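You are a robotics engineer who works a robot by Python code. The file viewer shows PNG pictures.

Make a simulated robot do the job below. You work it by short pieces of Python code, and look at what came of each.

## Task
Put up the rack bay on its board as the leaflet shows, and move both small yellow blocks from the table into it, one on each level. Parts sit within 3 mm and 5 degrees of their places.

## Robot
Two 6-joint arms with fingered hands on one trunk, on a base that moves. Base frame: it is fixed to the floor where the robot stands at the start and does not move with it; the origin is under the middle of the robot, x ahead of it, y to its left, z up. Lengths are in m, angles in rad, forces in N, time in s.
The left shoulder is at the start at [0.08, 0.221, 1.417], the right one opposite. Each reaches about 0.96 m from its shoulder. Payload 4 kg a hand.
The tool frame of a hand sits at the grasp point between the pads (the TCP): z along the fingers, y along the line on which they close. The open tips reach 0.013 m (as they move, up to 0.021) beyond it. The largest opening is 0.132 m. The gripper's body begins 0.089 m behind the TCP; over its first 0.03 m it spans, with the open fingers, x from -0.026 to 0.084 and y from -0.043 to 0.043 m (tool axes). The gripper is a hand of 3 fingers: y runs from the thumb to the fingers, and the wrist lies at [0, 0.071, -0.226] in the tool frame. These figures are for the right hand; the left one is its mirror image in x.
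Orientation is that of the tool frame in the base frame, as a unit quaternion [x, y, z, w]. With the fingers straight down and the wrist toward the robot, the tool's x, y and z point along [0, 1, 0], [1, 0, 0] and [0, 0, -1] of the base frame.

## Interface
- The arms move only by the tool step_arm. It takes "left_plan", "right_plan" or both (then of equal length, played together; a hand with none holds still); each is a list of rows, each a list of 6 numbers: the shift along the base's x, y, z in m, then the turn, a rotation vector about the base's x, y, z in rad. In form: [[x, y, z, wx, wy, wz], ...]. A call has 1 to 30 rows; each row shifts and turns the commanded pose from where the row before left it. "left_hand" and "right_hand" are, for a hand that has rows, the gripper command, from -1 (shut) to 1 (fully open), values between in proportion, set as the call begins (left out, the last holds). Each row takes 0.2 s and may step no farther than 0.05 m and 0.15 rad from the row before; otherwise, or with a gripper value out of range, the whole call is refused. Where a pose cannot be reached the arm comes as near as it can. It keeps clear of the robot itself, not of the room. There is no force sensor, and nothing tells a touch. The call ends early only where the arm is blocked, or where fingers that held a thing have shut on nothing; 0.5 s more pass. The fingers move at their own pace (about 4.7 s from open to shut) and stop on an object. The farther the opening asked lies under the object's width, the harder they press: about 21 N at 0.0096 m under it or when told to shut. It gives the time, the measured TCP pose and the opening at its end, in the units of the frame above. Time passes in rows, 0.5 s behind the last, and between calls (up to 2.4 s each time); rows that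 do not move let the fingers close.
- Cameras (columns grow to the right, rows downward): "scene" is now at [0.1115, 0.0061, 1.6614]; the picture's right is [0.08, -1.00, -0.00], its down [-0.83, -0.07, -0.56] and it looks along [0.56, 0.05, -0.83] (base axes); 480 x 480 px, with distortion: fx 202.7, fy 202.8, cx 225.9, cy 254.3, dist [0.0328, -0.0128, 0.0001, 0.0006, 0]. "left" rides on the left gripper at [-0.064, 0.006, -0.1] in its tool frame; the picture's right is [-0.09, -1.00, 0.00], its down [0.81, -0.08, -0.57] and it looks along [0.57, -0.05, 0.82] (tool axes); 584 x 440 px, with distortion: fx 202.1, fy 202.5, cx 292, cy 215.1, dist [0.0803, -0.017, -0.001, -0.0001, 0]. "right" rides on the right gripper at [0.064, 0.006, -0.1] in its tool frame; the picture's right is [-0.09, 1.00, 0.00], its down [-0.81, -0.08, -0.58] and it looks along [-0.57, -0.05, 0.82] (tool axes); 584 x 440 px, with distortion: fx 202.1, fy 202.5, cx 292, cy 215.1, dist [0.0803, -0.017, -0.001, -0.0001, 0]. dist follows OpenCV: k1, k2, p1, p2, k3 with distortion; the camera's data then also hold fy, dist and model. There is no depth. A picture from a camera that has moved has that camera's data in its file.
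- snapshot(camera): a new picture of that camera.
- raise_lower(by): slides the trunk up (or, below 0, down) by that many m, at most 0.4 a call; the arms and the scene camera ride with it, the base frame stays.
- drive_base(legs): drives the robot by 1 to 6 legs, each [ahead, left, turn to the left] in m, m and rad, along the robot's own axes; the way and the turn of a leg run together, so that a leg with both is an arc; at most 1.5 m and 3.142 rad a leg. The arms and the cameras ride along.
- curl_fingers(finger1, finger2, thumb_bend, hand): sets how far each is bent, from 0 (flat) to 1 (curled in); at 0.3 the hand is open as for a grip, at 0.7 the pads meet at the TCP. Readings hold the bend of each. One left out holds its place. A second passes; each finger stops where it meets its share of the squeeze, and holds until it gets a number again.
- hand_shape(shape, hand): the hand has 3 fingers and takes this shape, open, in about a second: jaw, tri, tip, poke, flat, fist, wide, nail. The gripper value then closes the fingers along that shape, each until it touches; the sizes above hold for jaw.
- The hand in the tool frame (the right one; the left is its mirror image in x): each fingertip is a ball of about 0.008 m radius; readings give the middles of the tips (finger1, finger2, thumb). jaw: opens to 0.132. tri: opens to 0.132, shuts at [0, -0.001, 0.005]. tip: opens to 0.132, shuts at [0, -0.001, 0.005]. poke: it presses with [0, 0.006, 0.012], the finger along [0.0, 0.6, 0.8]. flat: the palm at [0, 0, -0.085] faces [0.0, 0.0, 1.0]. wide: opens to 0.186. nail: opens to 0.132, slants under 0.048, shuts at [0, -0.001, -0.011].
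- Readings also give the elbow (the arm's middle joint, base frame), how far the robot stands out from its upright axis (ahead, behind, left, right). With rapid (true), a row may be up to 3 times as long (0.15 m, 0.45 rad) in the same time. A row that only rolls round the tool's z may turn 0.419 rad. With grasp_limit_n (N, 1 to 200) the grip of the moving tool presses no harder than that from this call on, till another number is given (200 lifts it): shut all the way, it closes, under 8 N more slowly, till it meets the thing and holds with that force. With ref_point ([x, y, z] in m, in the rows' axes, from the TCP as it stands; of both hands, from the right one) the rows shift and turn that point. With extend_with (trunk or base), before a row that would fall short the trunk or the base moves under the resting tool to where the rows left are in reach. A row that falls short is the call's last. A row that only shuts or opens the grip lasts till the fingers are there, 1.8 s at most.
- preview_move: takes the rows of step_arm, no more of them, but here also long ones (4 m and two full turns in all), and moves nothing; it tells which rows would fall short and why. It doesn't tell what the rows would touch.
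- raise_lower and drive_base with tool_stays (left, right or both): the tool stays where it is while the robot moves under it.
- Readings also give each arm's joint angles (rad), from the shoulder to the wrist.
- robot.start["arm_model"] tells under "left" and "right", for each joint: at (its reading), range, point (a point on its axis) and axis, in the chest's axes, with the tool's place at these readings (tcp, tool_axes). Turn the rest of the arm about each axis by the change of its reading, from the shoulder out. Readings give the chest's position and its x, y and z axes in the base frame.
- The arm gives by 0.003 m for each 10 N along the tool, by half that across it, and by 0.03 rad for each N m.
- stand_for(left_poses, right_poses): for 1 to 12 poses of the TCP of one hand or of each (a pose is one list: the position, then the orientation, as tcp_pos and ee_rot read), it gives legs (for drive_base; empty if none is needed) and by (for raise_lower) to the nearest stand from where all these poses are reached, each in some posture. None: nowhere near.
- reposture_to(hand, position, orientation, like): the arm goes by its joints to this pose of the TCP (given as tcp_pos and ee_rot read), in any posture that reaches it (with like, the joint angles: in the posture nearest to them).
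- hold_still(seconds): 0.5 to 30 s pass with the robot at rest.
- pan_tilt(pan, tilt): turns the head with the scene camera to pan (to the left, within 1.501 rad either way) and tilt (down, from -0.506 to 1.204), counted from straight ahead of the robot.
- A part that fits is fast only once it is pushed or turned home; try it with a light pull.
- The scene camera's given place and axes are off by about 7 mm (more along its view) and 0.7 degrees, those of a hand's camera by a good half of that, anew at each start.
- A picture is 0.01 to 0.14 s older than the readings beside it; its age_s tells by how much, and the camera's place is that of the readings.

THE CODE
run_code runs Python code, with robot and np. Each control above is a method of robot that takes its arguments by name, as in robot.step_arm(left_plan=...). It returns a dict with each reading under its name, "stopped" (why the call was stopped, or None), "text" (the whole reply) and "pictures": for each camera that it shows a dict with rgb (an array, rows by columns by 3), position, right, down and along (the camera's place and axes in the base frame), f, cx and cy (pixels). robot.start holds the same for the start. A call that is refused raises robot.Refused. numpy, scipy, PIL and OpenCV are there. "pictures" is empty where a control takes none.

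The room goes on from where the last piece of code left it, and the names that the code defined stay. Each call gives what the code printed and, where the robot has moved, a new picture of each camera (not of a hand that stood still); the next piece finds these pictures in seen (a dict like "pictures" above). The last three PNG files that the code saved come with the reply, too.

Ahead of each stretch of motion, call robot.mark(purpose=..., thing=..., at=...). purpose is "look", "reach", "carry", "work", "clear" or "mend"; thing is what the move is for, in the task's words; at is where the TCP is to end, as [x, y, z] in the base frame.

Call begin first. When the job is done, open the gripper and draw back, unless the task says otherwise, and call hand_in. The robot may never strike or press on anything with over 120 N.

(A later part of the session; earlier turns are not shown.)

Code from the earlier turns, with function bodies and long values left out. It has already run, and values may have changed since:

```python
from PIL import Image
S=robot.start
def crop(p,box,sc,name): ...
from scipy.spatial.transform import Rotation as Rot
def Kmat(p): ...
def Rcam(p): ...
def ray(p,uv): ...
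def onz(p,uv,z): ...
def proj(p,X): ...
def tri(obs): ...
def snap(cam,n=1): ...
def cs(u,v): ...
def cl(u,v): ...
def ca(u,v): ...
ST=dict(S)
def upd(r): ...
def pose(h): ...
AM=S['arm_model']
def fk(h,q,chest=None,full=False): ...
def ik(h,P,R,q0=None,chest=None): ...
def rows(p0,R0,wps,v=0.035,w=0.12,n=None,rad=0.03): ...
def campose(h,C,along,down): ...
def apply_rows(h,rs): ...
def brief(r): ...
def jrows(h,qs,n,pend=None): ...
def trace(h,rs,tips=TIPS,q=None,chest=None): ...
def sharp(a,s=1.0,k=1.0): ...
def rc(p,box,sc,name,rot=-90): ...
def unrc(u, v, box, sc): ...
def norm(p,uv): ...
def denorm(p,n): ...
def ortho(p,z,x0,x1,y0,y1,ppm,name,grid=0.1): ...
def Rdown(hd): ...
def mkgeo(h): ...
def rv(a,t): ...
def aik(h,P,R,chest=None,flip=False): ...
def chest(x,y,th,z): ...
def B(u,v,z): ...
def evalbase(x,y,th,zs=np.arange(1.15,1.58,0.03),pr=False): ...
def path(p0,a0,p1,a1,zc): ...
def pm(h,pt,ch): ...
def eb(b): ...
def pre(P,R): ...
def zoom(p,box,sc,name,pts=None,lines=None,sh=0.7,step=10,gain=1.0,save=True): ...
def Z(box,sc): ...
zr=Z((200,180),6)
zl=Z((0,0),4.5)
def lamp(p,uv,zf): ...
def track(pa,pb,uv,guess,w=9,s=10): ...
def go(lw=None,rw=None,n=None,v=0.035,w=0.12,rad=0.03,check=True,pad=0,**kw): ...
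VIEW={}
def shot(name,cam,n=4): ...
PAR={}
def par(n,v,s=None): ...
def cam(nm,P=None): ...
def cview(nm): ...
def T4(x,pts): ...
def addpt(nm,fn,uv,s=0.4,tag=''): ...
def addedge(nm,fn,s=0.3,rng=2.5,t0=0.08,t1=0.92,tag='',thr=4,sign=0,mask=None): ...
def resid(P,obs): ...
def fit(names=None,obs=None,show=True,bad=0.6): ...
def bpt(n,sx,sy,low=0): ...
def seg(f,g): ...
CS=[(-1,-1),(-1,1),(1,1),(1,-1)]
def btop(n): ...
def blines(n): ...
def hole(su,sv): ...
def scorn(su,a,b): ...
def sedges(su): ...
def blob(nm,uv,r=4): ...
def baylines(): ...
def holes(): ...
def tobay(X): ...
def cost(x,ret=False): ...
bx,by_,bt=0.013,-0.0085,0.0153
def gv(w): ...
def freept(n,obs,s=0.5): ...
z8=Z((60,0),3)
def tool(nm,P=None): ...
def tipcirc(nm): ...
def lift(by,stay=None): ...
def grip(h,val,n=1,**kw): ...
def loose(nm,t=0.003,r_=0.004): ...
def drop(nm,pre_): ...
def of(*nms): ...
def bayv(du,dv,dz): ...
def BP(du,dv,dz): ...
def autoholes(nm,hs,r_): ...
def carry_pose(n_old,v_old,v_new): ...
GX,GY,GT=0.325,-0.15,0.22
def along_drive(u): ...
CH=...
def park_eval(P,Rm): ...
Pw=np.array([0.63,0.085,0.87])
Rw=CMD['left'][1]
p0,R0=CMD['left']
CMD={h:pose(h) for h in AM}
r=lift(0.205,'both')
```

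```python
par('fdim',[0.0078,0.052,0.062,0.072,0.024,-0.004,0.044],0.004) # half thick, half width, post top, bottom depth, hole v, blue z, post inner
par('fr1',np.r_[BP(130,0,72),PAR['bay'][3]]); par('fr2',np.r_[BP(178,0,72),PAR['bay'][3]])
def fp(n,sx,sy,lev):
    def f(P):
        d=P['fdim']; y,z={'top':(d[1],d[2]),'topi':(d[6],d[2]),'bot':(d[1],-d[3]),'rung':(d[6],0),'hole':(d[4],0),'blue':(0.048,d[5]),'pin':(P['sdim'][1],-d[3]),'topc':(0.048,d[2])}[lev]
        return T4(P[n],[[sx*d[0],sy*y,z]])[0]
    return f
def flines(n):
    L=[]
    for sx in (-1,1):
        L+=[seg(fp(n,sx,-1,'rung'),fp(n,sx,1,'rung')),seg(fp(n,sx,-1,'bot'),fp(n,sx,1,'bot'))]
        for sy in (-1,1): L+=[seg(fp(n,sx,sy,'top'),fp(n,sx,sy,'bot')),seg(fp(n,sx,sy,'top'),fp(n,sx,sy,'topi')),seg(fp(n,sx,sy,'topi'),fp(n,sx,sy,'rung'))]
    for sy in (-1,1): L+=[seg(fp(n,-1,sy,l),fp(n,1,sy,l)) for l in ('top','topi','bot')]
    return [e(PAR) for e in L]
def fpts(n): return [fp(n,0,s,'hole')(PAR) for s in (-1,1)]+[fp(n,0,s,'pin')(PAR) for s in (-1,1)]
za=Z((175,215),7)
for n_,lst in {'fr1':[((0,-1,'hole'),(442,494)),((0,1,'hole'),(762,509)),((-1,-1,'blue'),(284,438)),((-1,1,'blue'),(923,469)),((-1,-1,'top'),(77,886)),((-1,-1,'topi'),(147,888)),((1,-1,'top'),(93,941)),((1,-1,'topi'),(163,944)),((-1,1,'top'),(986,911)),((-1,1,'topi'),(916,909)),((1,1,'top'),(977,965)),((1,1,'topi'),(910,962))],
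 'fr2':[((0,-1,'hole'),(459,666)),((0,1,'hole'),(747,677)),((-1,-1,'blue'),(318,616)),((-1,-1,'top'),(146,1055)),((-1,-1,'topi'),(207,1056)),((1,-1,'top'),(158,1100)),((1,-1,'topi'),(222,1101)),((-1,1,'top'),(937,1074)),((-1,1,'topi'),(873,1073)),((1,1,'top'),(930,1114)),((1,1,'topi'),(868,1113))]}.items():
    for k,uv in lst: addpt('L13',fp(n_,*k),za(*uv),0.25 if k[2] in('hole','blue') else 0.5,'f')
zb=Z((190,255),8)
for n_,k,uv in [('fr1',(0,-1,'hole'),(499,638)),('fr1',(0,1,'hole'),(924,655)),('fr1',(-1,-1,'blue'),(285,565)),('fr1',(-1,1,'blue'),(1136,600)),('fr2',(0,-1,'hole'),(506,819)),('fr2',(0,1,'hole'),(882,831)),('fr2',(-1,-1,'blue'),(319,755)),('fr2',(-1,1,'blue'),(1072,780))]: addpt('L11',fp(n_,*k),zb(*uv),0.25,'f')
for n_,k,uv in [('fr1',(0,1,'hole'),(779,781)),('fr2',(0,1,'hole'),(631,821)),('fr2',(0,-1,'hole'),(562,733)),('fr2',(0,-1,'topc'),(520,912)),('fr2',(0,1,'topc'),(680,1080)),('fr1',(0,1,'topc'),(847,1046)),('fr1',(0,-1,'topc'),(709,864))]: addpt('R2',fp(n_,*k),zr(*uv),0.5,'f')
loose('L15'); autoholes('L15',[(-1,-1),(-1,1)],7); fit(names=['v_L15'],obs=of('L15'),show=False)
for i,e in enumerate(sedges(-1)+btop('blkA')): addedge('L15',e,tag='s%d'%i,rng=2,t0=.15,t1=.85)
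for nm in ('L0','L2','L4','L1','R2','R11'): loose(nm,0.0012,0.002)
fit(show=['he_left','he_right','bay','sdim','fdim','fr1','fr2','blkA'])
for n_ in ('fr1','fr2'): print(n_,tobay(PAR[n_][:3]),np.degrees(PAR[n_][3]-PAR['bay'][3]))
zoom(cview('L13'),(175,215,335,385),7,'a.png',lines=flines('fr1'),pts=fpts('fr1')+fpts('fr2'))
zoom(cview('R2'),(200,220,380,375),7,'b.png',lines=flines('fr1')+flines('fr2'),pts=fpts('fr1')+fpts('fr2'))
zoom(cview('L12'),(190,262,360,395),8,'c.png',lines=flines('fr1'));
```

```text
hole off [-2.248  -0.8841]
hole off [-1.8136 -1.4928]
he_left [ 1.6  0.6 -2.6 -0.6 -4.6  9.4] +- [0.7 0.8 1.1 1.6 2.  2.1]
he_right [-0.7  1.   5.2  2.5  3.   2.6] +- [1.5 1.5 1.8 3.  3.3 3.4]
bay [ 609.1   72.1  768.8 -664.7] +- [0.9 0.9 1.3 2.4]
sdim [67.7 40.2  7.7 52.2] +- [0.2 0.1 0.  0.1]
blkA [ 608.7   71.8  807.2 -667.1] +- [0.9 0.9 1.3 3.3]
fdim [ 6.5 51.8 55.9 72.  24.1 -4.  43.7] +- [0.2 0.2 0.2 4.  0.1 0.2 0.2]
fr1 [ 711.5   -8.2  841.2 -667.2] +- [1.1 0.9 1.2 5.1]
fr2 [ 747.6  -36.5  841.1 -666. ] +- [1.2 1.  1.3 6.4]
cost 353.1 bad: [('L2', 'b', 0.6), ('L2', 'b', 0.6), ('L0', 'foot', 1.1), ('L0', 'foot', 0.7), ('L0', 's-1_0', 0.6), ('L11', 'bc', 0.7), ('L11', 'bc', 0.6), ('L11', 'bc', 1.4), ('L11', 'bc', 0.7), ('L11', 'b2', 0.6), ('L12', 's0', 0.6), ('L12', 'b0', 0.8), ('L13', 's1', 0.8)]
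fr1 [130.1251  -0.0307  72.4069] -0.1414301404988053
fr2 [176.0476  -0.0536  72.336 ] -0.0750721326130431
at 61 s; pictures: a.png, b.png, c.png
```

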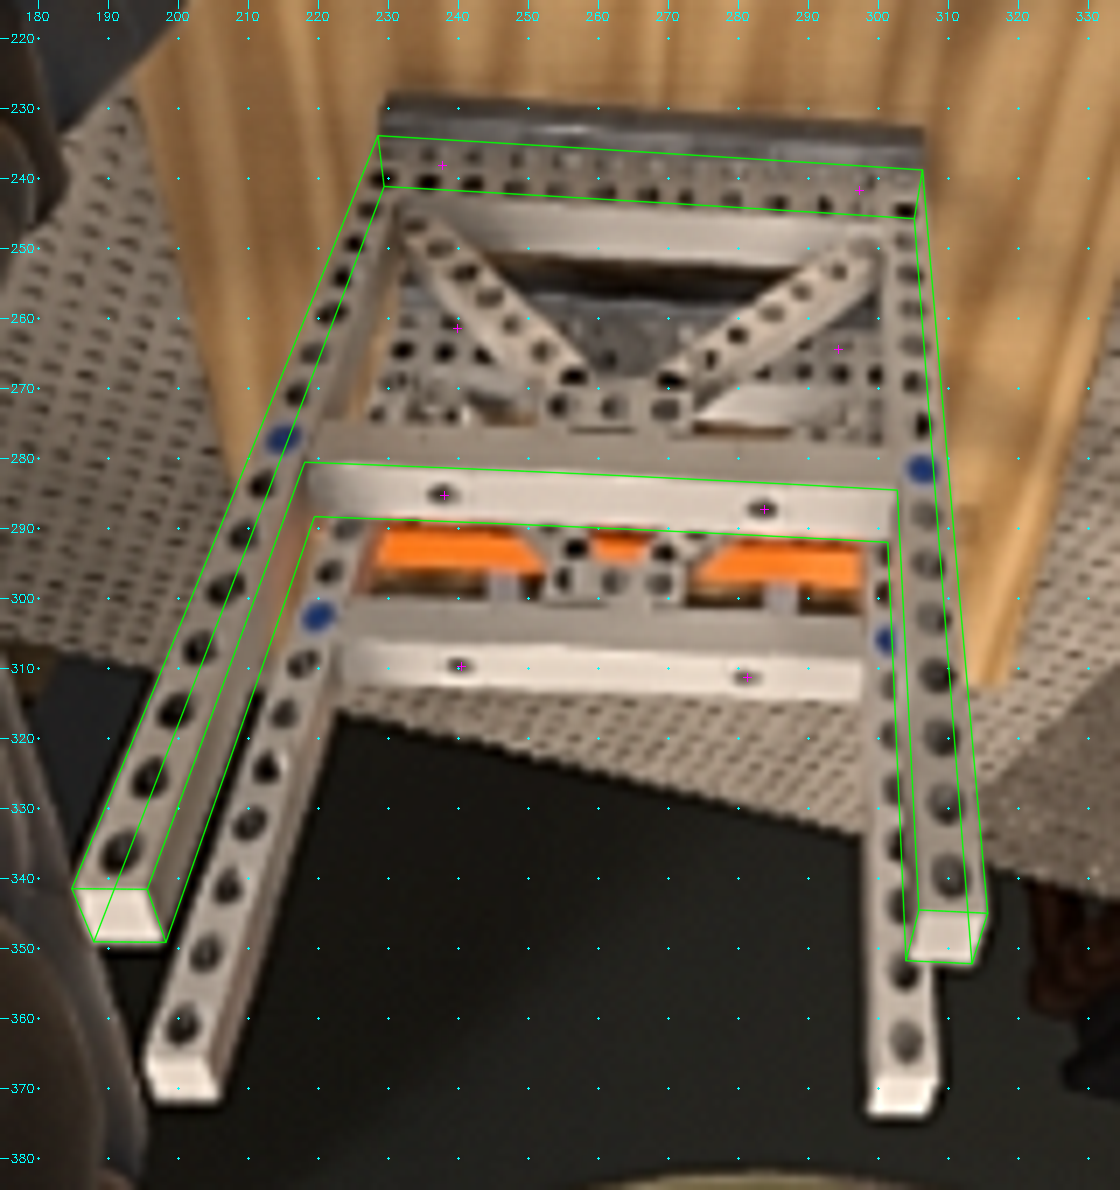

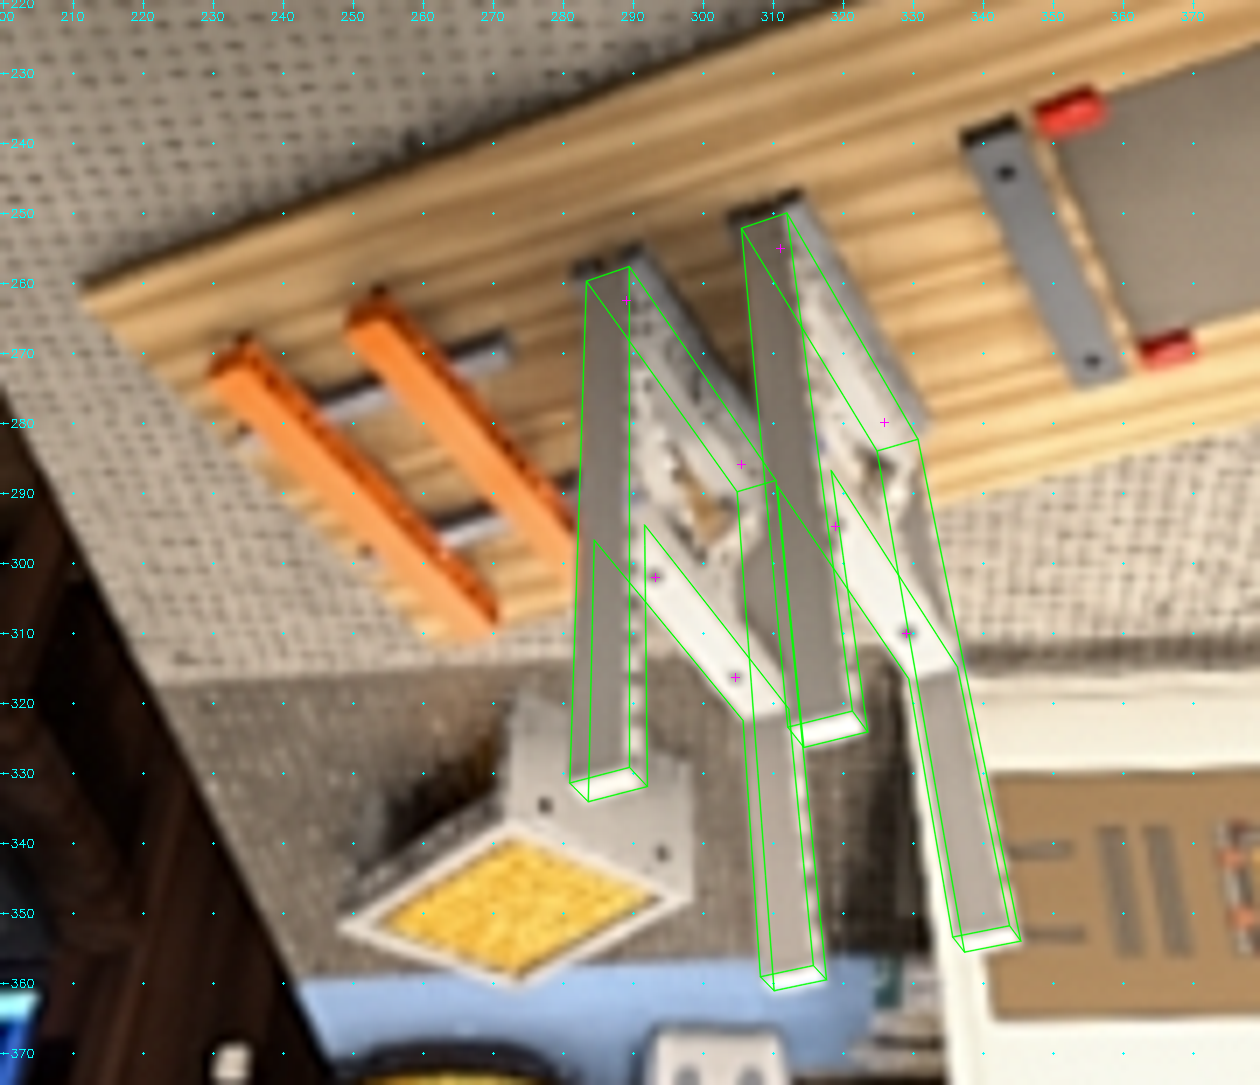

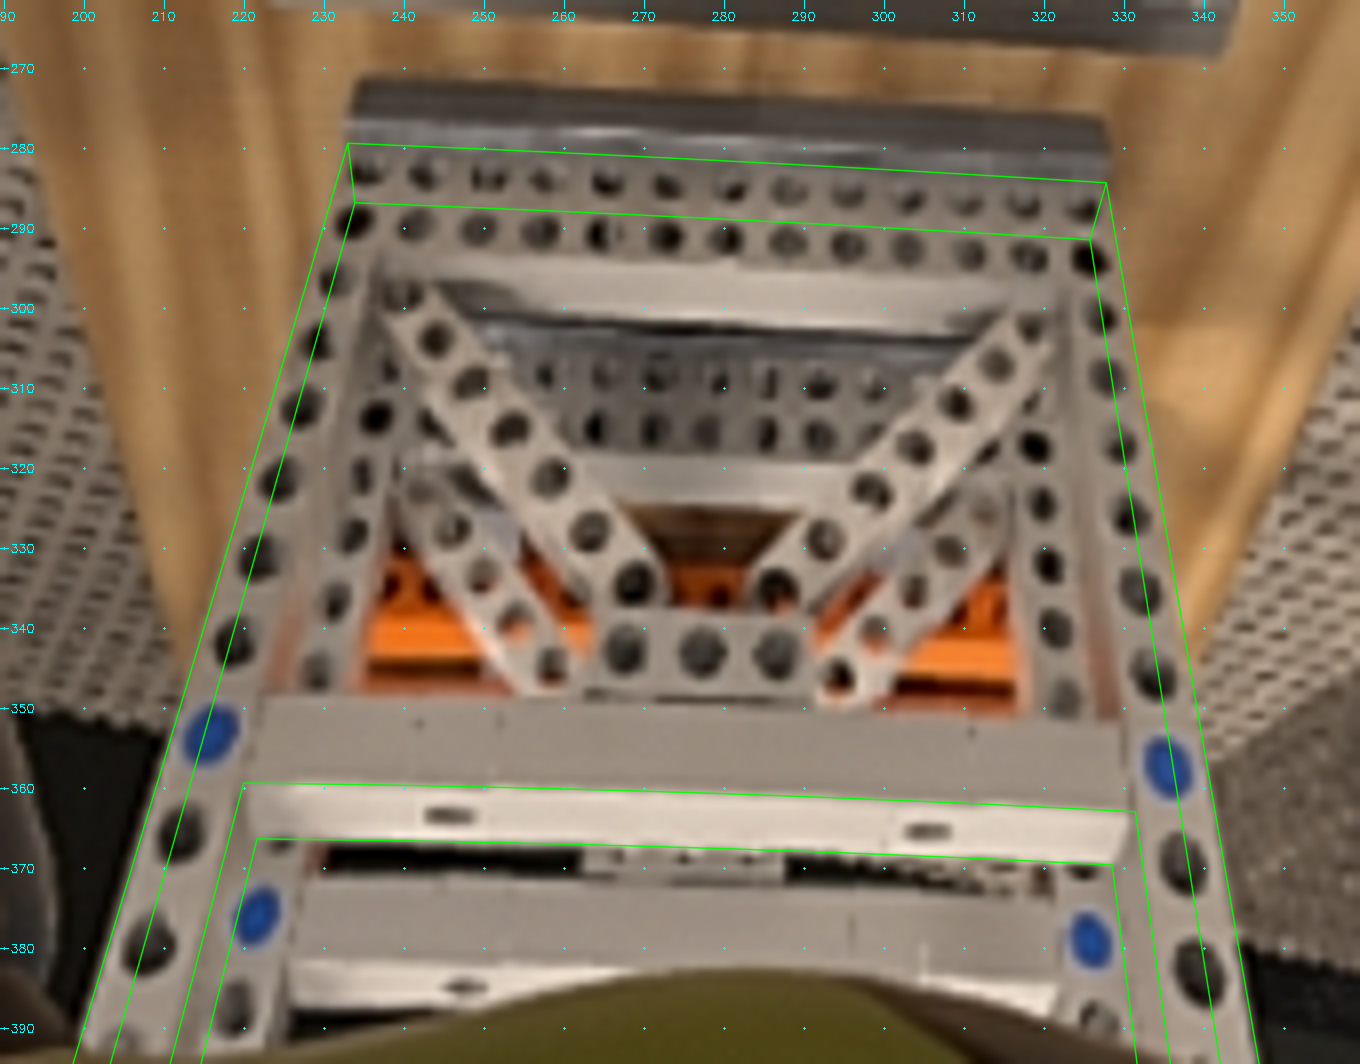

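```python
def intool(nm,uv,x):
    c=cview(nm); T,R=tool(nm); d=ray(c,[uv])[0]@R; o=(c['position']-T)@R; return (o+d*(x-o[0])/d[0])*1000
z10=Z((100,60),3.6)
for nm,pts in [('L0',[cl(238,491),cl(298,392),cl(980,580)]),('L8',[z8(98,676),z8(246,541),z8(1194,806)]),('L10',[z10(25,588),z10(235,430),z10(1281,753)])]:
    print(nm,'mid',intool(nm,pts[0],-0.0235),'dist',intool(nm,pts[1],-0.022),'thumb mid',intool(nm,pts[2],-0.012))
print(S['text'][:300]); print([k for k in S if k not in ST])
im=np.hstack([zoom(cview(n_),(50,140,240,400),3,'',step=20,gain=1.7,save=False) for n_ in ('L8','L11')]+[zoom(cview('L11'),(340,140,500,400),3,'',step=20,gain=1.7,save=False)]); Image.fromarray(im).save('a.png')
```

```text
L0 mid [-23.5     54.7735 -52.5152] dist [-22.      66.7044 -20.683 ] thumb mid [-12.     -55.9873 -49.8049]
L8 mid [-23.5     57.7342 -53.9051] dist [-22.      63.2857 -22.2027] thumb mid [-12.     -59.0791 -51.8708]
L10 mid [-23.5     54.955  -52.6731] dist [-22.      55.5256 -19.6756] thumb mid [-12.     -58.1181 -52.1709]
time_s: 0.0
left_tcp_pos: [0.6, 0.2218, 0.8007]
left_ee_rot: [0.707, 0.707, 0.0, -0.001]
left_gripper_width: 0.132
left_shape: jaw
left_bend: [0.3, 0.3, 0.3]
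left_fingertips: [[-0.0117, 0.0739, 0.0056], [0.0116, 0.074, 0.0043], [-0.0004, -0.0744, 0.0041]]
left_joint angles: [0.0, 0.679, 0.0, 0.646, 
[]
at 61 s; pictures: a.png
```

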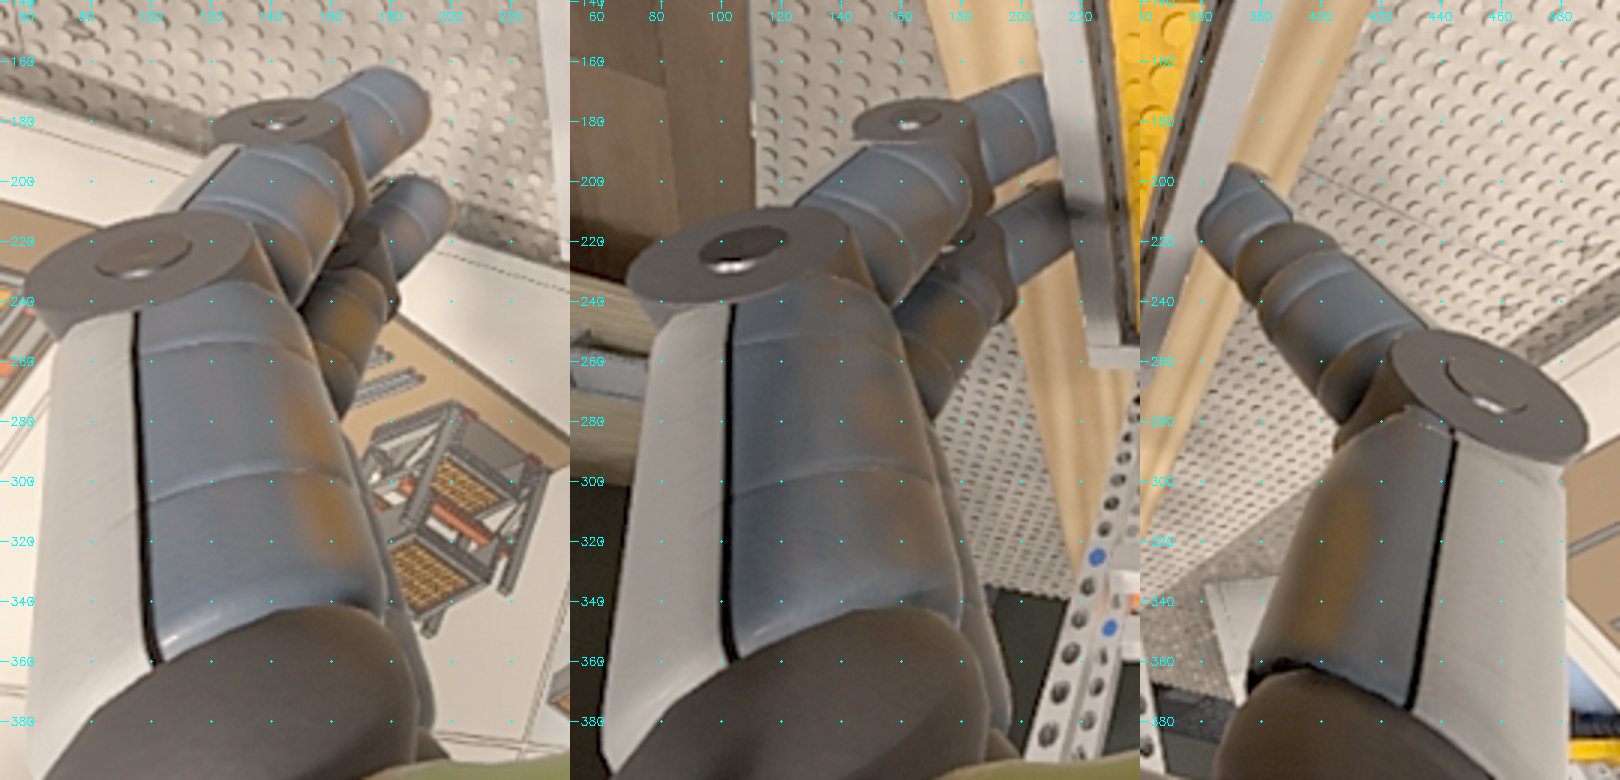

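```python
def frows(h,fn,n):
    wt=np.ones(n); wt[0]=wt[-1]=.35; wt[1]=wt[-2]=.75; ss=np.r_[0,np.cumsum(wt)]/wt.sum()
    ps_=[CMD[h]]+[fn(s) for s in ss[1:]]
    return [np.r_[b[0]-a[0],(b[1]*a[1].inv()).as_rotvec()].tolist() for a,b in zip(ps_[:-1],ps_[1:])]
def sm(s,a,b): u=np.clip((s-a)/(b-a),0,1); return u*u*(3-2*u)
def heading(R): y=R.as_matrix()[:,1]; return np.degrees(np.arctan2(y[1],y[0]))
HB=np.degrees(PAR['bay'][3]); HF=HB+180
p0,R0=CMD['left']; h0=heading(R0); p1=np.r_[PAR['fr1'][:2],0.885]
def fn(s):
    yaw=h0+(HF-h0)*s; tilt=0.26*np.cos(np.clip((yaw+3)/105,-1,1)*np.pi/2)**2
    p=p0+(p1-p0)*sm(s,0.55,0.96); p[2]=p0[2]+(0.93-p0[2])*sm(s,0.45,0.72)+(0.918-0.93)*sm(s,0.9,1)
    return p,Rot.from_rotvec([0,-tilt,0])*Rdown(yaw)
pl_=frows('left',fn,28); trace('left',pl_,tips=np.array([[0.012,0.022,0.013],[0,0,0],[0,-0.022,0.013]]))
print(robot.preview_move(left_plan=pl_)['text'])
```

```text
[0.619 0.083 0.873] step 0.000 0.063 [-0.46 -0.36  1.88 -0.67 -1.3  -1.82] e0.000 [[0.616, 0.058, 0.86], [0.631, 0.101, 0.86]]
[0.619 0.083 0.873] step 0.000 0.135 [-0.47 -0.34  1.87 -0.69 -1.4  -1.71] e0.000 [[0.62, 0.058, 0.86], [0.629, 0.103, 0.86]]
[0.619 0.083 0.873] step 0.000 0.180 [-0.47 -0.31  1.84 -0.7  -1.53 -1.57] e0.000 [[0.624, 0.059, 0.86], [0.625, 0.104, 0.86]]
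[0.619 0.083 0.873] step 0.000 0.180 [-0.47 -0.28  1.82 -0.69 -1.64 -1.43] e0.000 [[0.629, 0.06, 0.86], [0.621, 0.105, 0.86]]
[0.619 0.083 0.873] step 0.000 0.181 [-0.47 -0.26  1.8  -0.67 -1.74 -1.29] e0.000 [[0.633, 0.062, 0.86], [0.617, 0.105, 0.86]]
[0.619 0.083 0.873] step 0.000 0.182 [-0.45 -0.24  1.79 -0.64 -1.82 -1.13] e0.000 [[0.637, 0.065, 0.861], [0.614, 0.104, 0.86]]
[0.619 0.083 0.873] step 0.000 0.183 [-0.44 -0.24  1.79 -0.58 -1.88 -0.98] e0.000 [[0.64, 0.068, 0.862], [0.611, 0.103, 0.859]]
[0.619 0.083 0.873] step 0.000 0.184 [-0.41 -0.24  1.79 -0.52 -1.93 -0.81] e0.000 [[0.643, 0.072, 0.863], [0.608, 0.101, 0.859]]
[0.619 0.083 0.873] step 0.000 0.184 [-0.39 -0.24  1.8  -0.44 -1.97 -0.65] e0.000 [[0.645, 0.076, 0.864], [0.606, 0.098, 0.858]]
[0.619 0.083 0.873] step 0.000 0.183 [-0.35 -0.25  1.81 -0.34 -1.99 -0.49] e0.000 [[0.646, 0.081, 0.866], [0.604, 0.095, 0.857]]
[0.619 0.083 0.873] step 0.000 0.182 [-0.31 -0.25  1.82 -0.25 -2.   -0.34] e0.000 [[0.646, 0.085, 0.866], [0.602, 0.092, 0.856]]
[0.619 0.083 0.873] step 0.000 0.181 [-0.27 -0.25  1.83 -0.14 -2.01 -0.19] e0.000 [[0.645, 0.09, 0.867], [0.601, 0.088, 0.855]]
[0.619 0.083 0.873] step 0.000 0.180 [-0.23 -0.26  1.83 -0.04 -2.01 -0.05] e0.002 [[0.644, 0.094, 0.867], [0.601, 0.084, 0.855]]
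[0.619 0.083 0.878] step 0.005 0.180 [-0.18 -0.26  1.84  0.07 -2.01  0.09] e0.006 [[0.642, 0.098, 0.871], [0.601, 0.08, 0.86]]
[0.619 0.083 0.887] step 0.009 0.181 [-0.15 -0.27  1.86  0.18 -2.01  0.25] e0.012 [[0.639, 0.101, 0.879], [0.601, 0.077, 0.87]]
[0.62  0.082 0.899] step 0.012 0.182 [-0.12 -0.27  1.88  0.29 -2.01  0.43] e0.017 [[0.636, 0.103, 0.889], [0.604, 0.072, 0.882]]
[0.625 0.077 0.911] step 0.014 0.183 [-0.11 -0.26  1.9   0.4  -2.01  0.63] e0.020 [[0.637, 0.1, 0.9], [0.61, 0.064, 0.895]]
[0.633 0.069 0.921] step 0.016 0.184 [-0.11 -0.22  1.9   0.51 -2.01  0.85] e0.016 [[0.641, 0.093, 0.909], [0.621, 0.052, 0.906]]
[0.644 0.058 0.928] step 0.017 0.184 [-0.11 -0.18  1.89  0.61 -2.01  1.07] e0.004 [[0.647, 0.083, 0.915], [0.634, 0.039, 0.914]]
[0.656 0.046 0.93 ] step 0.017 0.183 [-0.13 -0.15  1.87  0.67 -1.94  1.27] e0.000 [[0.654, 0.071, 0.917], [0.649, 0.026, 0.917]]
[0.669 0.033 0.93 ] step 0.018 0.182 [-0.16 -0.13  1.85  0.7  -1.83  1.46] e0.000 [[0.662, 0.057, 0.917], [0.665, 0.012, 0.917]]
[0.682 0.021 0.93 ] step 0.018 0.181 [-0.19 -0.12  1.84  0.71 -1.71  1.63] e0.000 [[0.67, 0.043, 0.917], [0.682, -0.001, 0.917]]
[0.693 0.01  0.93 ] step 0.016 0.180 [-0.23 -0.12  1.84  0.69 -1.58  1.8 ] e0.000 [[0.678, 0.029, 0.917], [0.697, -0.012, 0.917]]
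[0.703 0.001 0.93 ] step 0.013 0.180 [-0.26 -0.13  1.85  0.64 -1.44  1.97] e0.000 [[0.684, 0.017, 0.917], [0.71, -0.02, 0.917]]
[ 0.709 -0.006  0.929] step 0.009 0.180 [-0.3  -0.14  1.86  0.58 -1.32  2.15] e0.000 [[0.688, 0.007, 0.916], [0.72, -0.025, 0.916]]
[ 0.711 -0.008  0.923] step 0.007 0.180 [-0.33 -0.16  1.86  0.49 -1.2   2.33] e0.000 [[0.688, 0.001, 0.91], [0.726, -0.025, 0.91]]
[ 0.711 -0.008  0.919] step 0.004 0.135 [-0.35 -0.17  1.86  0.41 -1.12  2.48] e0.000 [[0.687, -0.003, 0.906], [0.728, -0.023, 0.906]]
[ 0.711 -0.008  0.918] step 0.001 0.063 [-0.37 -0.18  1.86  0.37 -1.09  2.55] e0.000 [[0.687, -0.004, 0.905], [0.729, -0.022, 0.905]]
left hand would fall short: row 15, 16, 17, 18, 19 (row 15: joint 5 at its end (1 is at the shoulder); short by 0.011 m and 0.175 rad; another posture of the arm reaches the last pose; with extend_with the robot looks for a place from which the rows are in reach)
left fingertips at the last pose, as now bent (base frame): [[0.67, 0.04, 0.912], [0.655, 0.021, 0.912], [0.763, -0.048, 0.913]]
at 61 s; pictures: scene
```

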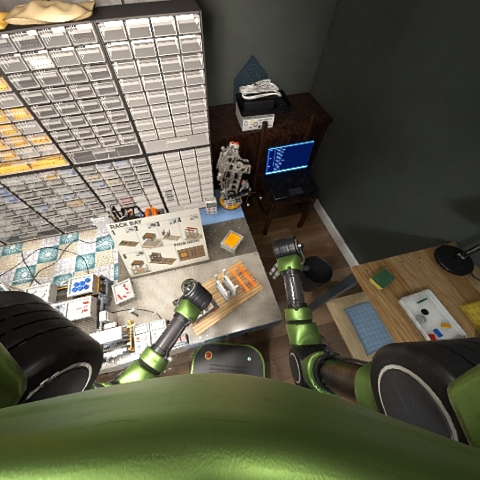

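```python
def fn(s):
    yaw=h0+(HF-h0)*s; tilt=0.43*np.cos(np.clip((yaw-5)/125,-1,1)*np.pi/2)**2
    p=p0+(p1-p0)*sm(s,0.45,0.96); p[2]=p0[2]+(0.922-p0[2])*sm(s,0.40,0.72)+(0.915-0.922)*sm(s,0.9,1)
    return p,Rot.from_rotvec([0,-tilt,0])*Rdown(yaw)
pl_=frows('left',fn,28)
print([round(aik('left',*fn(s))[1],2) for s in np.linspace(0,1,15)])
t=robot.preview_move(left_plan=pl_)['text']; print(t)
if 'every row' in t:
    robot.mark(purpose='reach',thing='side frame (first)',at=[float(x) for x in PAR['fr1'][:3]])
    r=upd(robot.step_arm(left_plan=pl_,left_hand=gv(0.029),rapid=True)); apply_rows('left',pl_); brief(r); print(r['left_fingertips'],CMD['left'][0])
    shot('L16','left',6); loose('L16')
    zoom(cview('L16'),(0,0,584,400),2.5,'a.png',step=20,lines=flines('fr1')+flines('fr2')+baylines()+blines('blkA')+tipcirc('L16'),pts=holes())
```

```text
[np.float64(0.67), np.float64(0.52), np.float64(0.34), np.float64(0.21), np.float64(0.15), np.float64(0.15), np.float64(0.17), np.float64(0.16), np.float64(0.12), np.float64(0.12), np.float64(0.21), np.float64(0.36), np.float64(0.54), np.float64(0.73), np.float64(0.45)]
every row is in reach
left fingertips at the last pose, as now bent (base frame): [[0.67, 0.04, 0.909], [0.655, 0.021, 0.909], [0.763, -0.048, 0.91]]
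t 68.2 stopped: None
left [0.7133, -0.0085, 0.9128] [-0.435, 0.9, -0.003, 0.002] w 0.0277 q [-0.368, -0.188, 0.0, 1.859, 0.377, -1.065, 2.539]
right [0.858, -0.2589, 0.9385] [-0.445, 0.895, -0.002, 0.002] w 0.1317 q [-0.14, -0.009, 0.0, 1.751, -0.593, -1.356, -2.119]
chest [0.319, -0.1507, 1.5176] base [0.3157, -0.1493, 0.224]
[[-0.0116, 0.0223, 0.0064], [0.012, 0.0223, 0.006], [0.0002, -0.0232, 0.0037]] [ 0.7115 -0.0082  0.915 ]
at 68 s; pictures: scene, left, a.png
```

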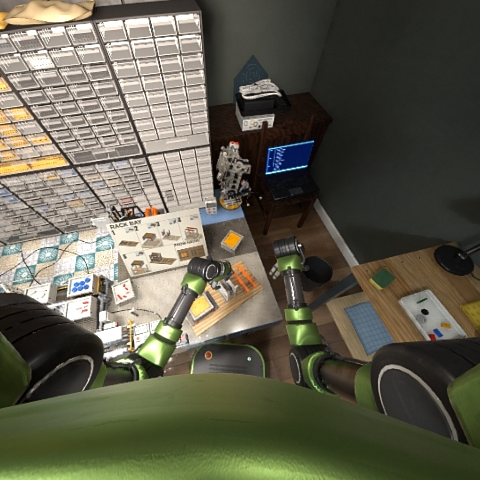

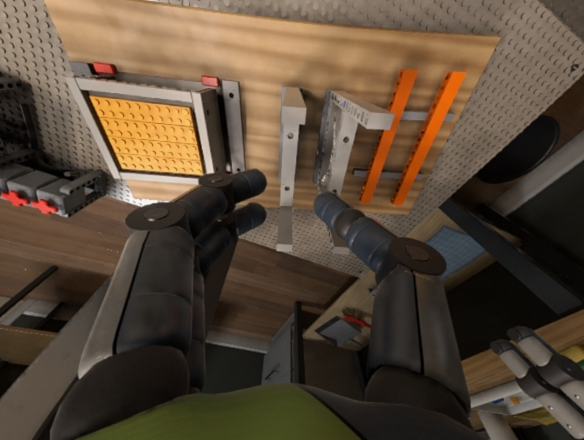

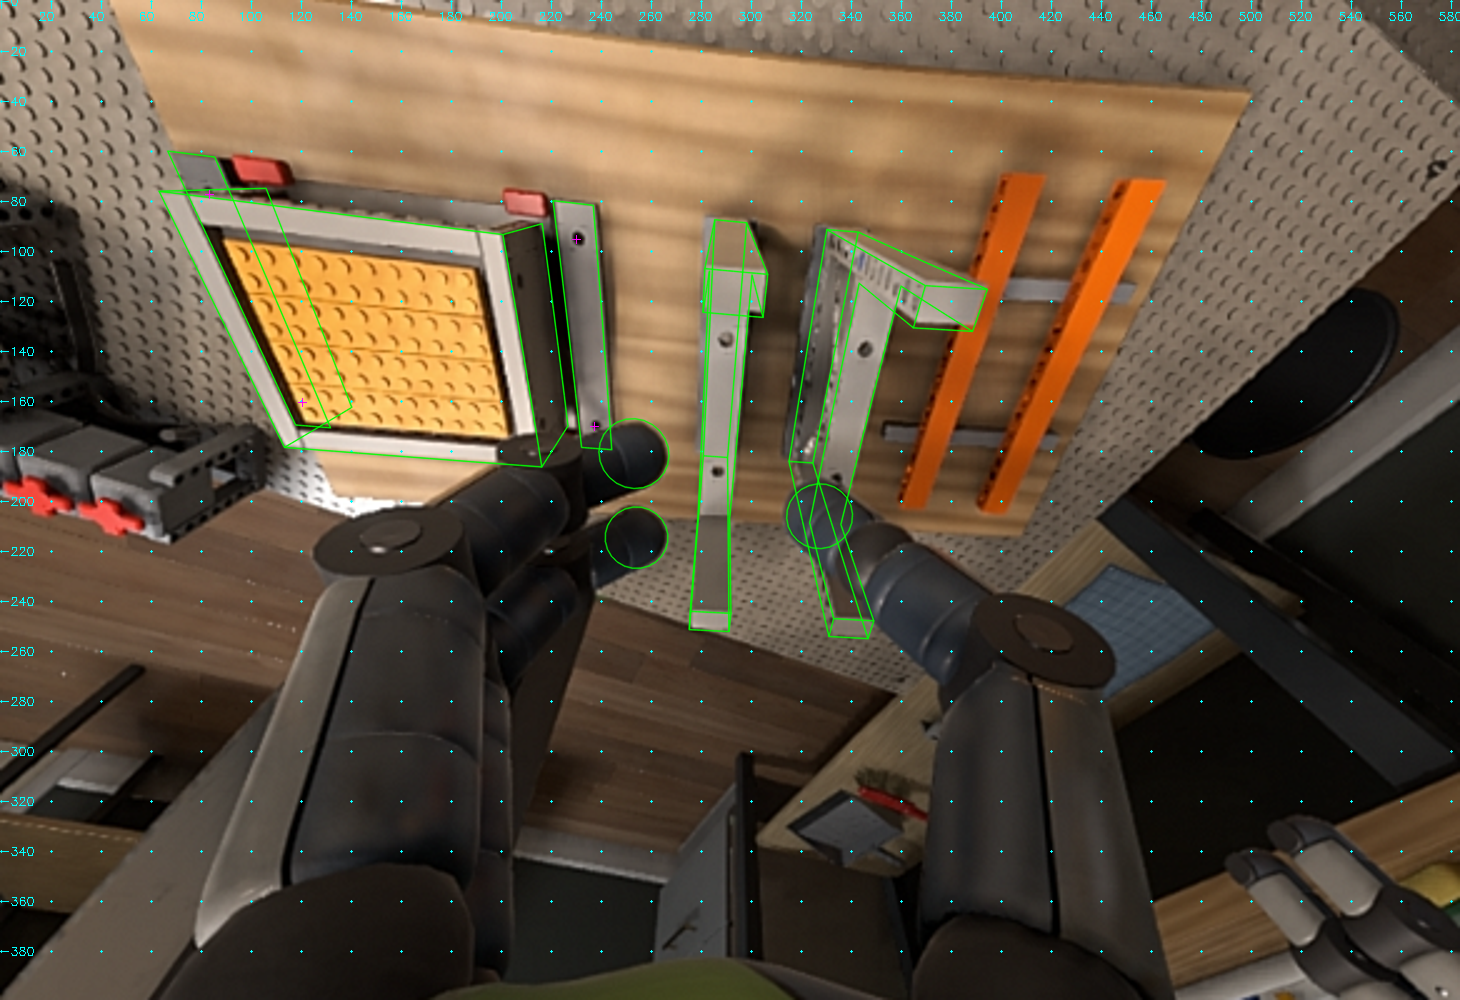

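```python
def autopt(nm,fn,r_,s=0.25,tag='f'):
    uv=proj(cview(nm),fn(PAR))[0]; b_=blob(nm,uv,r_); addpt(nm,fn,b_,s,tag); return np.round(b_-uv,1)
nm='L16'
print(autopt(nm,hole(1,1),5),autopt(nm,hole(1,-1),3.5),autopt(nm,fp('fr1',0,1,'hole'),5.5),autopt(nm,fp('fr1',0,-1,'hole'),4.5),autopt(nm,fp('fr2',0,1,'hole'),5.5))
fit(names=['v_'+nm],obs=of(nm),show=False)
for i,e in enumerate(sedges(1)+btop('blkA')): addedge(nm,e,tag='s%d'%i,rng=1.8,t0=.15,t1=.85,mask=lambda uv:(uv[:,1]<168)|(uv[:,0]<190))
addedge(nm,sedges(-1)[1],tag='sl',rng=1.8,t0=.2,t1=.8)
for sx in (-1,1):
    addedge(nm,seg(fp('fr1',sx,-1,'topi'),fp('fr1',sx,-1,'rung')),tag='fe',rng=1.8,t0=.1,t1=.7)
    addedge(nm,seg(fp('fr2',sx,1,'rung'),fp('fr2',sx,-1,'rung')),tag='fe',rng=1.8,t0=.2,t1=.7)
addedge(nm,seg(fp('fr2',1,1,'top'),fp('fr2',1,1,'bot')),tag='fe',rng=1.8)
addedge(nm,seg(fp('fr1',1,1,'top'),fp('fr1',1,1,'bot')),tag='fe',rng=1.8)
# beams: origin top centre, x along the length
par('mdim',[0.072,0.0065,0.008],0.003)
z16=Z((0,0),2.5); z15=Z((280,90),4.5)
par('bm1',np.r_[BP(240,0,8),PAR['bay'][3]+np.pi/2]); par('bm2',np.r_[BP(282,0,8),PAR['bay'][3]+np.pi/2])
def mp(n,sx,sy,low=0): return lambda P:T4(P[n],[[sx*P['mdim'][0],sy*P['mdim'][1],-low*P['mdim'][2]]])[0]
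def mtop(n): return [seg(mp(n,*CS[i]),mp(n,*CS[(i+1)%4])) for i in range(4)]
def mlines(n): return [e(PAR) for e in mtop(n)]+[seg(mp(n,*CS[i],1),mp(n,*CS[(i+1)%4],1))(PAR) for i in range(4)]
for n_,k,uv in [('bm1',(1,-1),(1046,176)),('bm1',(1,1),(1011,174)),('bm1',(-1,-1),(926,508)),('bm1',(-1,1),(905,507)),('bm2',(1,-1),(1166,181)),('bm2',(1,1),(1131,179)),('bm2',(-1,-1),(1006,513)),('bm2',(-1,1),(984,512))]: addpt(nm,mp(n_,*k),z16(*uv),0.8,'m')
loose('R15',0.002,0.003)
for n_,k,uv in [('bm2',(-1,-1),(472,296)),('bm2',(-1,1),(515,293)),('bm2',(1,-1),(397,684)),('bm2',(1,1),(430,684)),('bm1',(1,-1),(523,679)),('bm1',(1,1),(555,678)),('bm1',(-1,-1),(640,280))]: addpt('R15',mp(n_,*k),z15(*uv),0.8,'m')
addpt('R15',hole(1,-1),z15(1275,321),0.4,'hole')
par('brd',[-0.081,0.322,0.099,-0.0105],0.004)
def bc(i,sv): return lambda P:T4(P['bay'],[[P['brd'][i],sv*P['brd'][2],P['brd'][3]]])[0]
addpt('R15',bc(1,1),z15(302,701),0.7,'brd'); addpt('R15',bc(1,-1),z15(356,189),0.7,'brd'); addpt('L16',bc(1,1),z16(1250,93),0.7,'brd'); addpt('L0',bc(0,1),(283.3,147.8),0.7,'brd'); addpt('L2',bc(0,1),zl(815,715),0.7,'brd')
fit(show=False)
for n_ in ('bm1','bm2'):
    for i,e in enumerate(mtop(n_)):
        addedge(nm,e,tag='m%d'%i,rng=1.5,t0=.2,t1=.8)
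        if n_=='bm2': addedge('R15',e,tag='m%d'%i,rng=1.5,t0=.2,t1=.8)
fit(show=['he_left','he_right','bay','sdim','fdim','fr1','fr2','blkA','bm1','bm2','mdim','brd','v_L16','v_R15'],bad=0.8)
for n_ in ('fr1','fr2','bm1','bm2'): print(n_,tobay(PAR[n_][:3]),np.degrees(PAR[n_][3]-PAR['bay'][3]))
T,R=tool(nm); print('tool',T,'fr1 in tool',R.T@(PAR['fr1'][:3]-T),'rot err',np.degrees((Rot.from_matrix(R)*Rdown(np.degrees(PAR['fr1'][3])+180).inv()).as_rotvec()))
zoom(cview(nm),(260,55,480,265),6,'a.png',step=20,lines=flines('fr1')+mlines('bm1')+mlines('bm2'),pts=fpts('fr1')+fpts('fr2'));
```

```text
[0.3 0.1] [1.1 1.2] [-0.  -0.3] [ 0.3 -0.8] [ 0.2 -1. ]
he_left [ 2.1  0.8 -3.  -0.3 -6.6  7.6] +- [0.6 0.8 1.  1.4 1.8 1.9]
he_right [-1.   1.9  6.2  1.9  4.   2.2] +- [1.4 1.3 1.6 2.5 2.7 2.7]
bay [ 609.2   72.1  770.  -664. ] +- [0.8 0.7 1.2 2.3]
sdim [67.9 40.2  7.7 52.1] +- [0.1 0.1 0.  0.1]
blkA [ 608.7   72.4  808.3 -664.9] +- [0.8 0.7 1.2 3. ]
v_R15 [ 0.5 -1.3 -0.8 -1.1  0.1 -0.1] +- [1.1 1.3 1.3 2.6 2.5 2.3]
fdim [ 6.3 52.  55.9 72.  24.  -4.1 43.8] +- [0.1 0.2 0.2 4.  0.1 0.1 0.2]
fr1 [ 711.8   -8.   841.6 -665.7] +- [0.9 0.8 1.2 3. ]
fr2 [ 747.9  -36.2  841.5 -662.8] +- [1.  0.9 1.2 4.8]
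v_L16 [ 0.  -0.8  0.1  2.3  0.9 -4. ] +- [1.4 1.4 0.7 2.3 2.  1.4]
mdim [72.   6.4  8. ] +- [0.3 0.1 3. ]
bm1 [797.2 -74.6 778.8 908.4] +- [1.1 1.  1.4 4.5]
bm2 [ 831.9 -101.6  778.7  905.6] +- [1.2 1.1 1.4 4.1]
brd [-81.1 317.   98.8 -10.7] +- [0.5 0.9 0.4 0.9]
cost 462.8 bad: [('L0', 'foot', 1.1), ('L11', 'bc', 1.4), ('L16', 'm', 1.1)]
fr1 [130.1153   0.192   71.6101] -0.09822564165107897
fr2 [175.9275   0.2243  71.5696] 0.06728227711639137
bm1 [238.4122   0.3642   8.8274] 90.08930308798146
bm2 [282.4437   0.4485   8.7592] 89.93153170183906
tool [ 0.7138 -0.0076  0.913 ] fr1 in tool [0.0016 0.0017 0.0714] rot err [-0.119  -0.3586 -0.4631]
at 68 s; pictures: a.png
```

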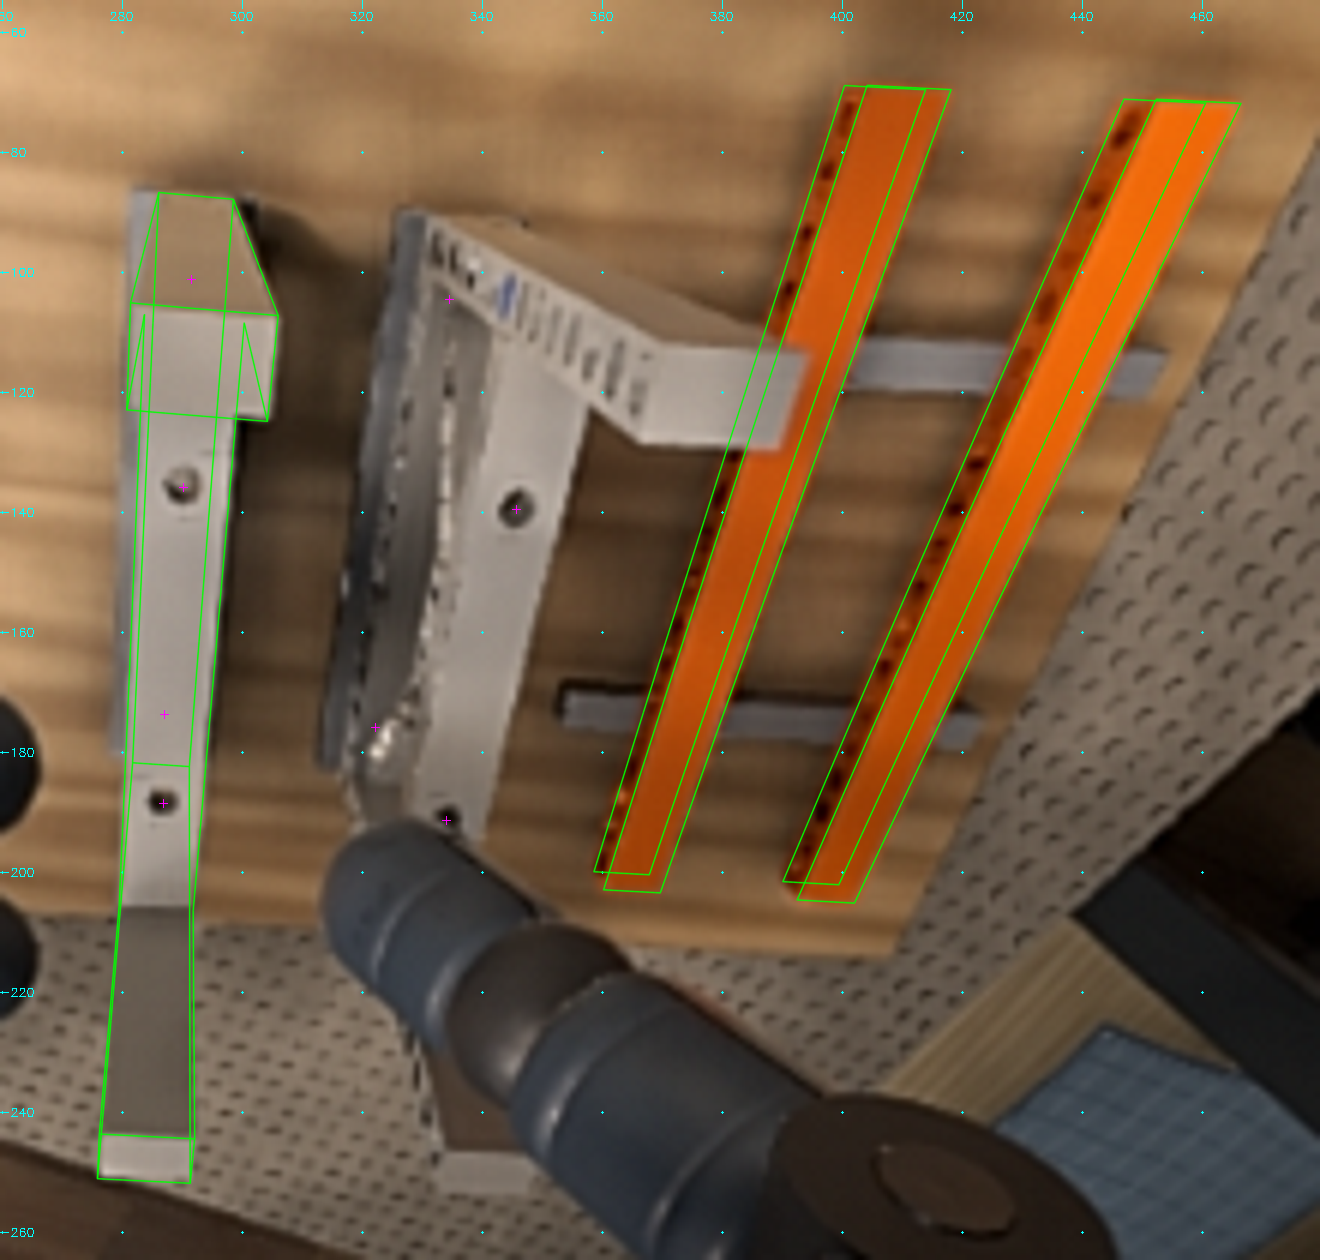

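```python
def fingermask(nm):
    g=VIEW[nm]['rgb']; h=VIEW[nm]['h']
    def m(uv):
        u=uv[:,0] if h=='left' else 584-uv[:,0]
        return (uv[:,1]<152)|((u>300)&(uv[:,1]<188))|((u<190)&(uv[:,1]<185)&(VIEW[nm]['st'][h+'_gripper_width']<0.04))
    return m
def locate(nm,edges,pts=(),rngs=(4,1.8),extra=[],show=True):
    for rng_ in rngs:
        drop(nm,'loc')
        for fn_,r_ in pts: autopt(nm,fn_,r_,tag='locp')
        for i,e in enumerate(edges): addedge(nm,e,tag='loc%d'%i,rng=rng_,t0=.15,t1=.85,mask=fingermask(nm))
        fit(names=['v_'+nm]+extra,obs=of(nm),show=show and rng_==rngs[-1])
f=PAR['fr1']; Rg=Rdown(np.degrees(PAR['bay'][3])+180)
go(lw=[(np.r_[f[:2],f[2]+0.03],Rg),(np.r_[f[:2],f[2]+0.0005],Rg)],v=0.016,rad=0.005)
nm='L17'; shot(nm,'left',6); loose(nm)
locate(nm,sedges(1)+btop('blkA'),[(fp('fr1',0,1,'hole'),9),(fp('fr1',0,-1,'hole'),6.5),(hole(1,1),6.5)])
T,R=tool(nm); print('cmd',CMD['left'][0],'tool',T,'fr1 in tool',R.T@(PAR['fr1'][:3]-T),'rot err',np.degrees((Rot.from_matrix(R)*Rg.inv()).as_rotvec()),ST['left_fingertips'])
zoom(cview(nm),(0,40,584,400),2.5,'a.png',step=20,lines=flines('fr1')+flines('fr2')+baylines()+blines('blkA')+tipcirc(nm),pts=holes()+fpts('fr1'));
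```

```text
t 69.9 stopped: None
left [0.712, -0.0086, 0.8408] [-0.438, 0.899, 0.0, 0.001] w 0.0277 q [-0.374, -0.169, 0.0, 1.628, 0.421, -0.871, 2.456]
right [0.8579, -0.2589, 0.9385] [-0.445, 0.895, -0.002, 0.002] w 0.1317 q [-0.14, -0.009, 0.0, 1.751, -0.593, -1.356, -2.119]
chest [0.319, -0.1507, 1.5176] base [0.3157, -0.1493, 0.224]
v_L17 [ 21.3   8.4  -3.8 -49.1  98.3 -24.7] +- [0.4 0.4 0.4 2.5 2.3 2.6]
cost 2678.0 bad: [('L17', 'locp', 5.1), ('L17', 'locp', 4.5), ('L17', 'locp', 2.0), ('L17', 'loc0', 0.7), ('L17', 'loc1', 3.2), ('L17', 'loc2', 1.2), ('L17', 'loc4', 6.4), ('L17', 'loc6', 1.0)]
cmd [ 0.7118 -0.008   0.8421] tool [ 0.7211 -0.0035  0.8429] fr1 in tool [0.0092 0.0043 0.0024] rot err [-2.9243  5.4198 -1.2676] [[-0.0116, 0.0223, 0.0064], [0.012, 0.0223, 0.006], [0.0002, -0.0232, 0.0037]]
at 70 s; pictures: scene, left, a.png
```

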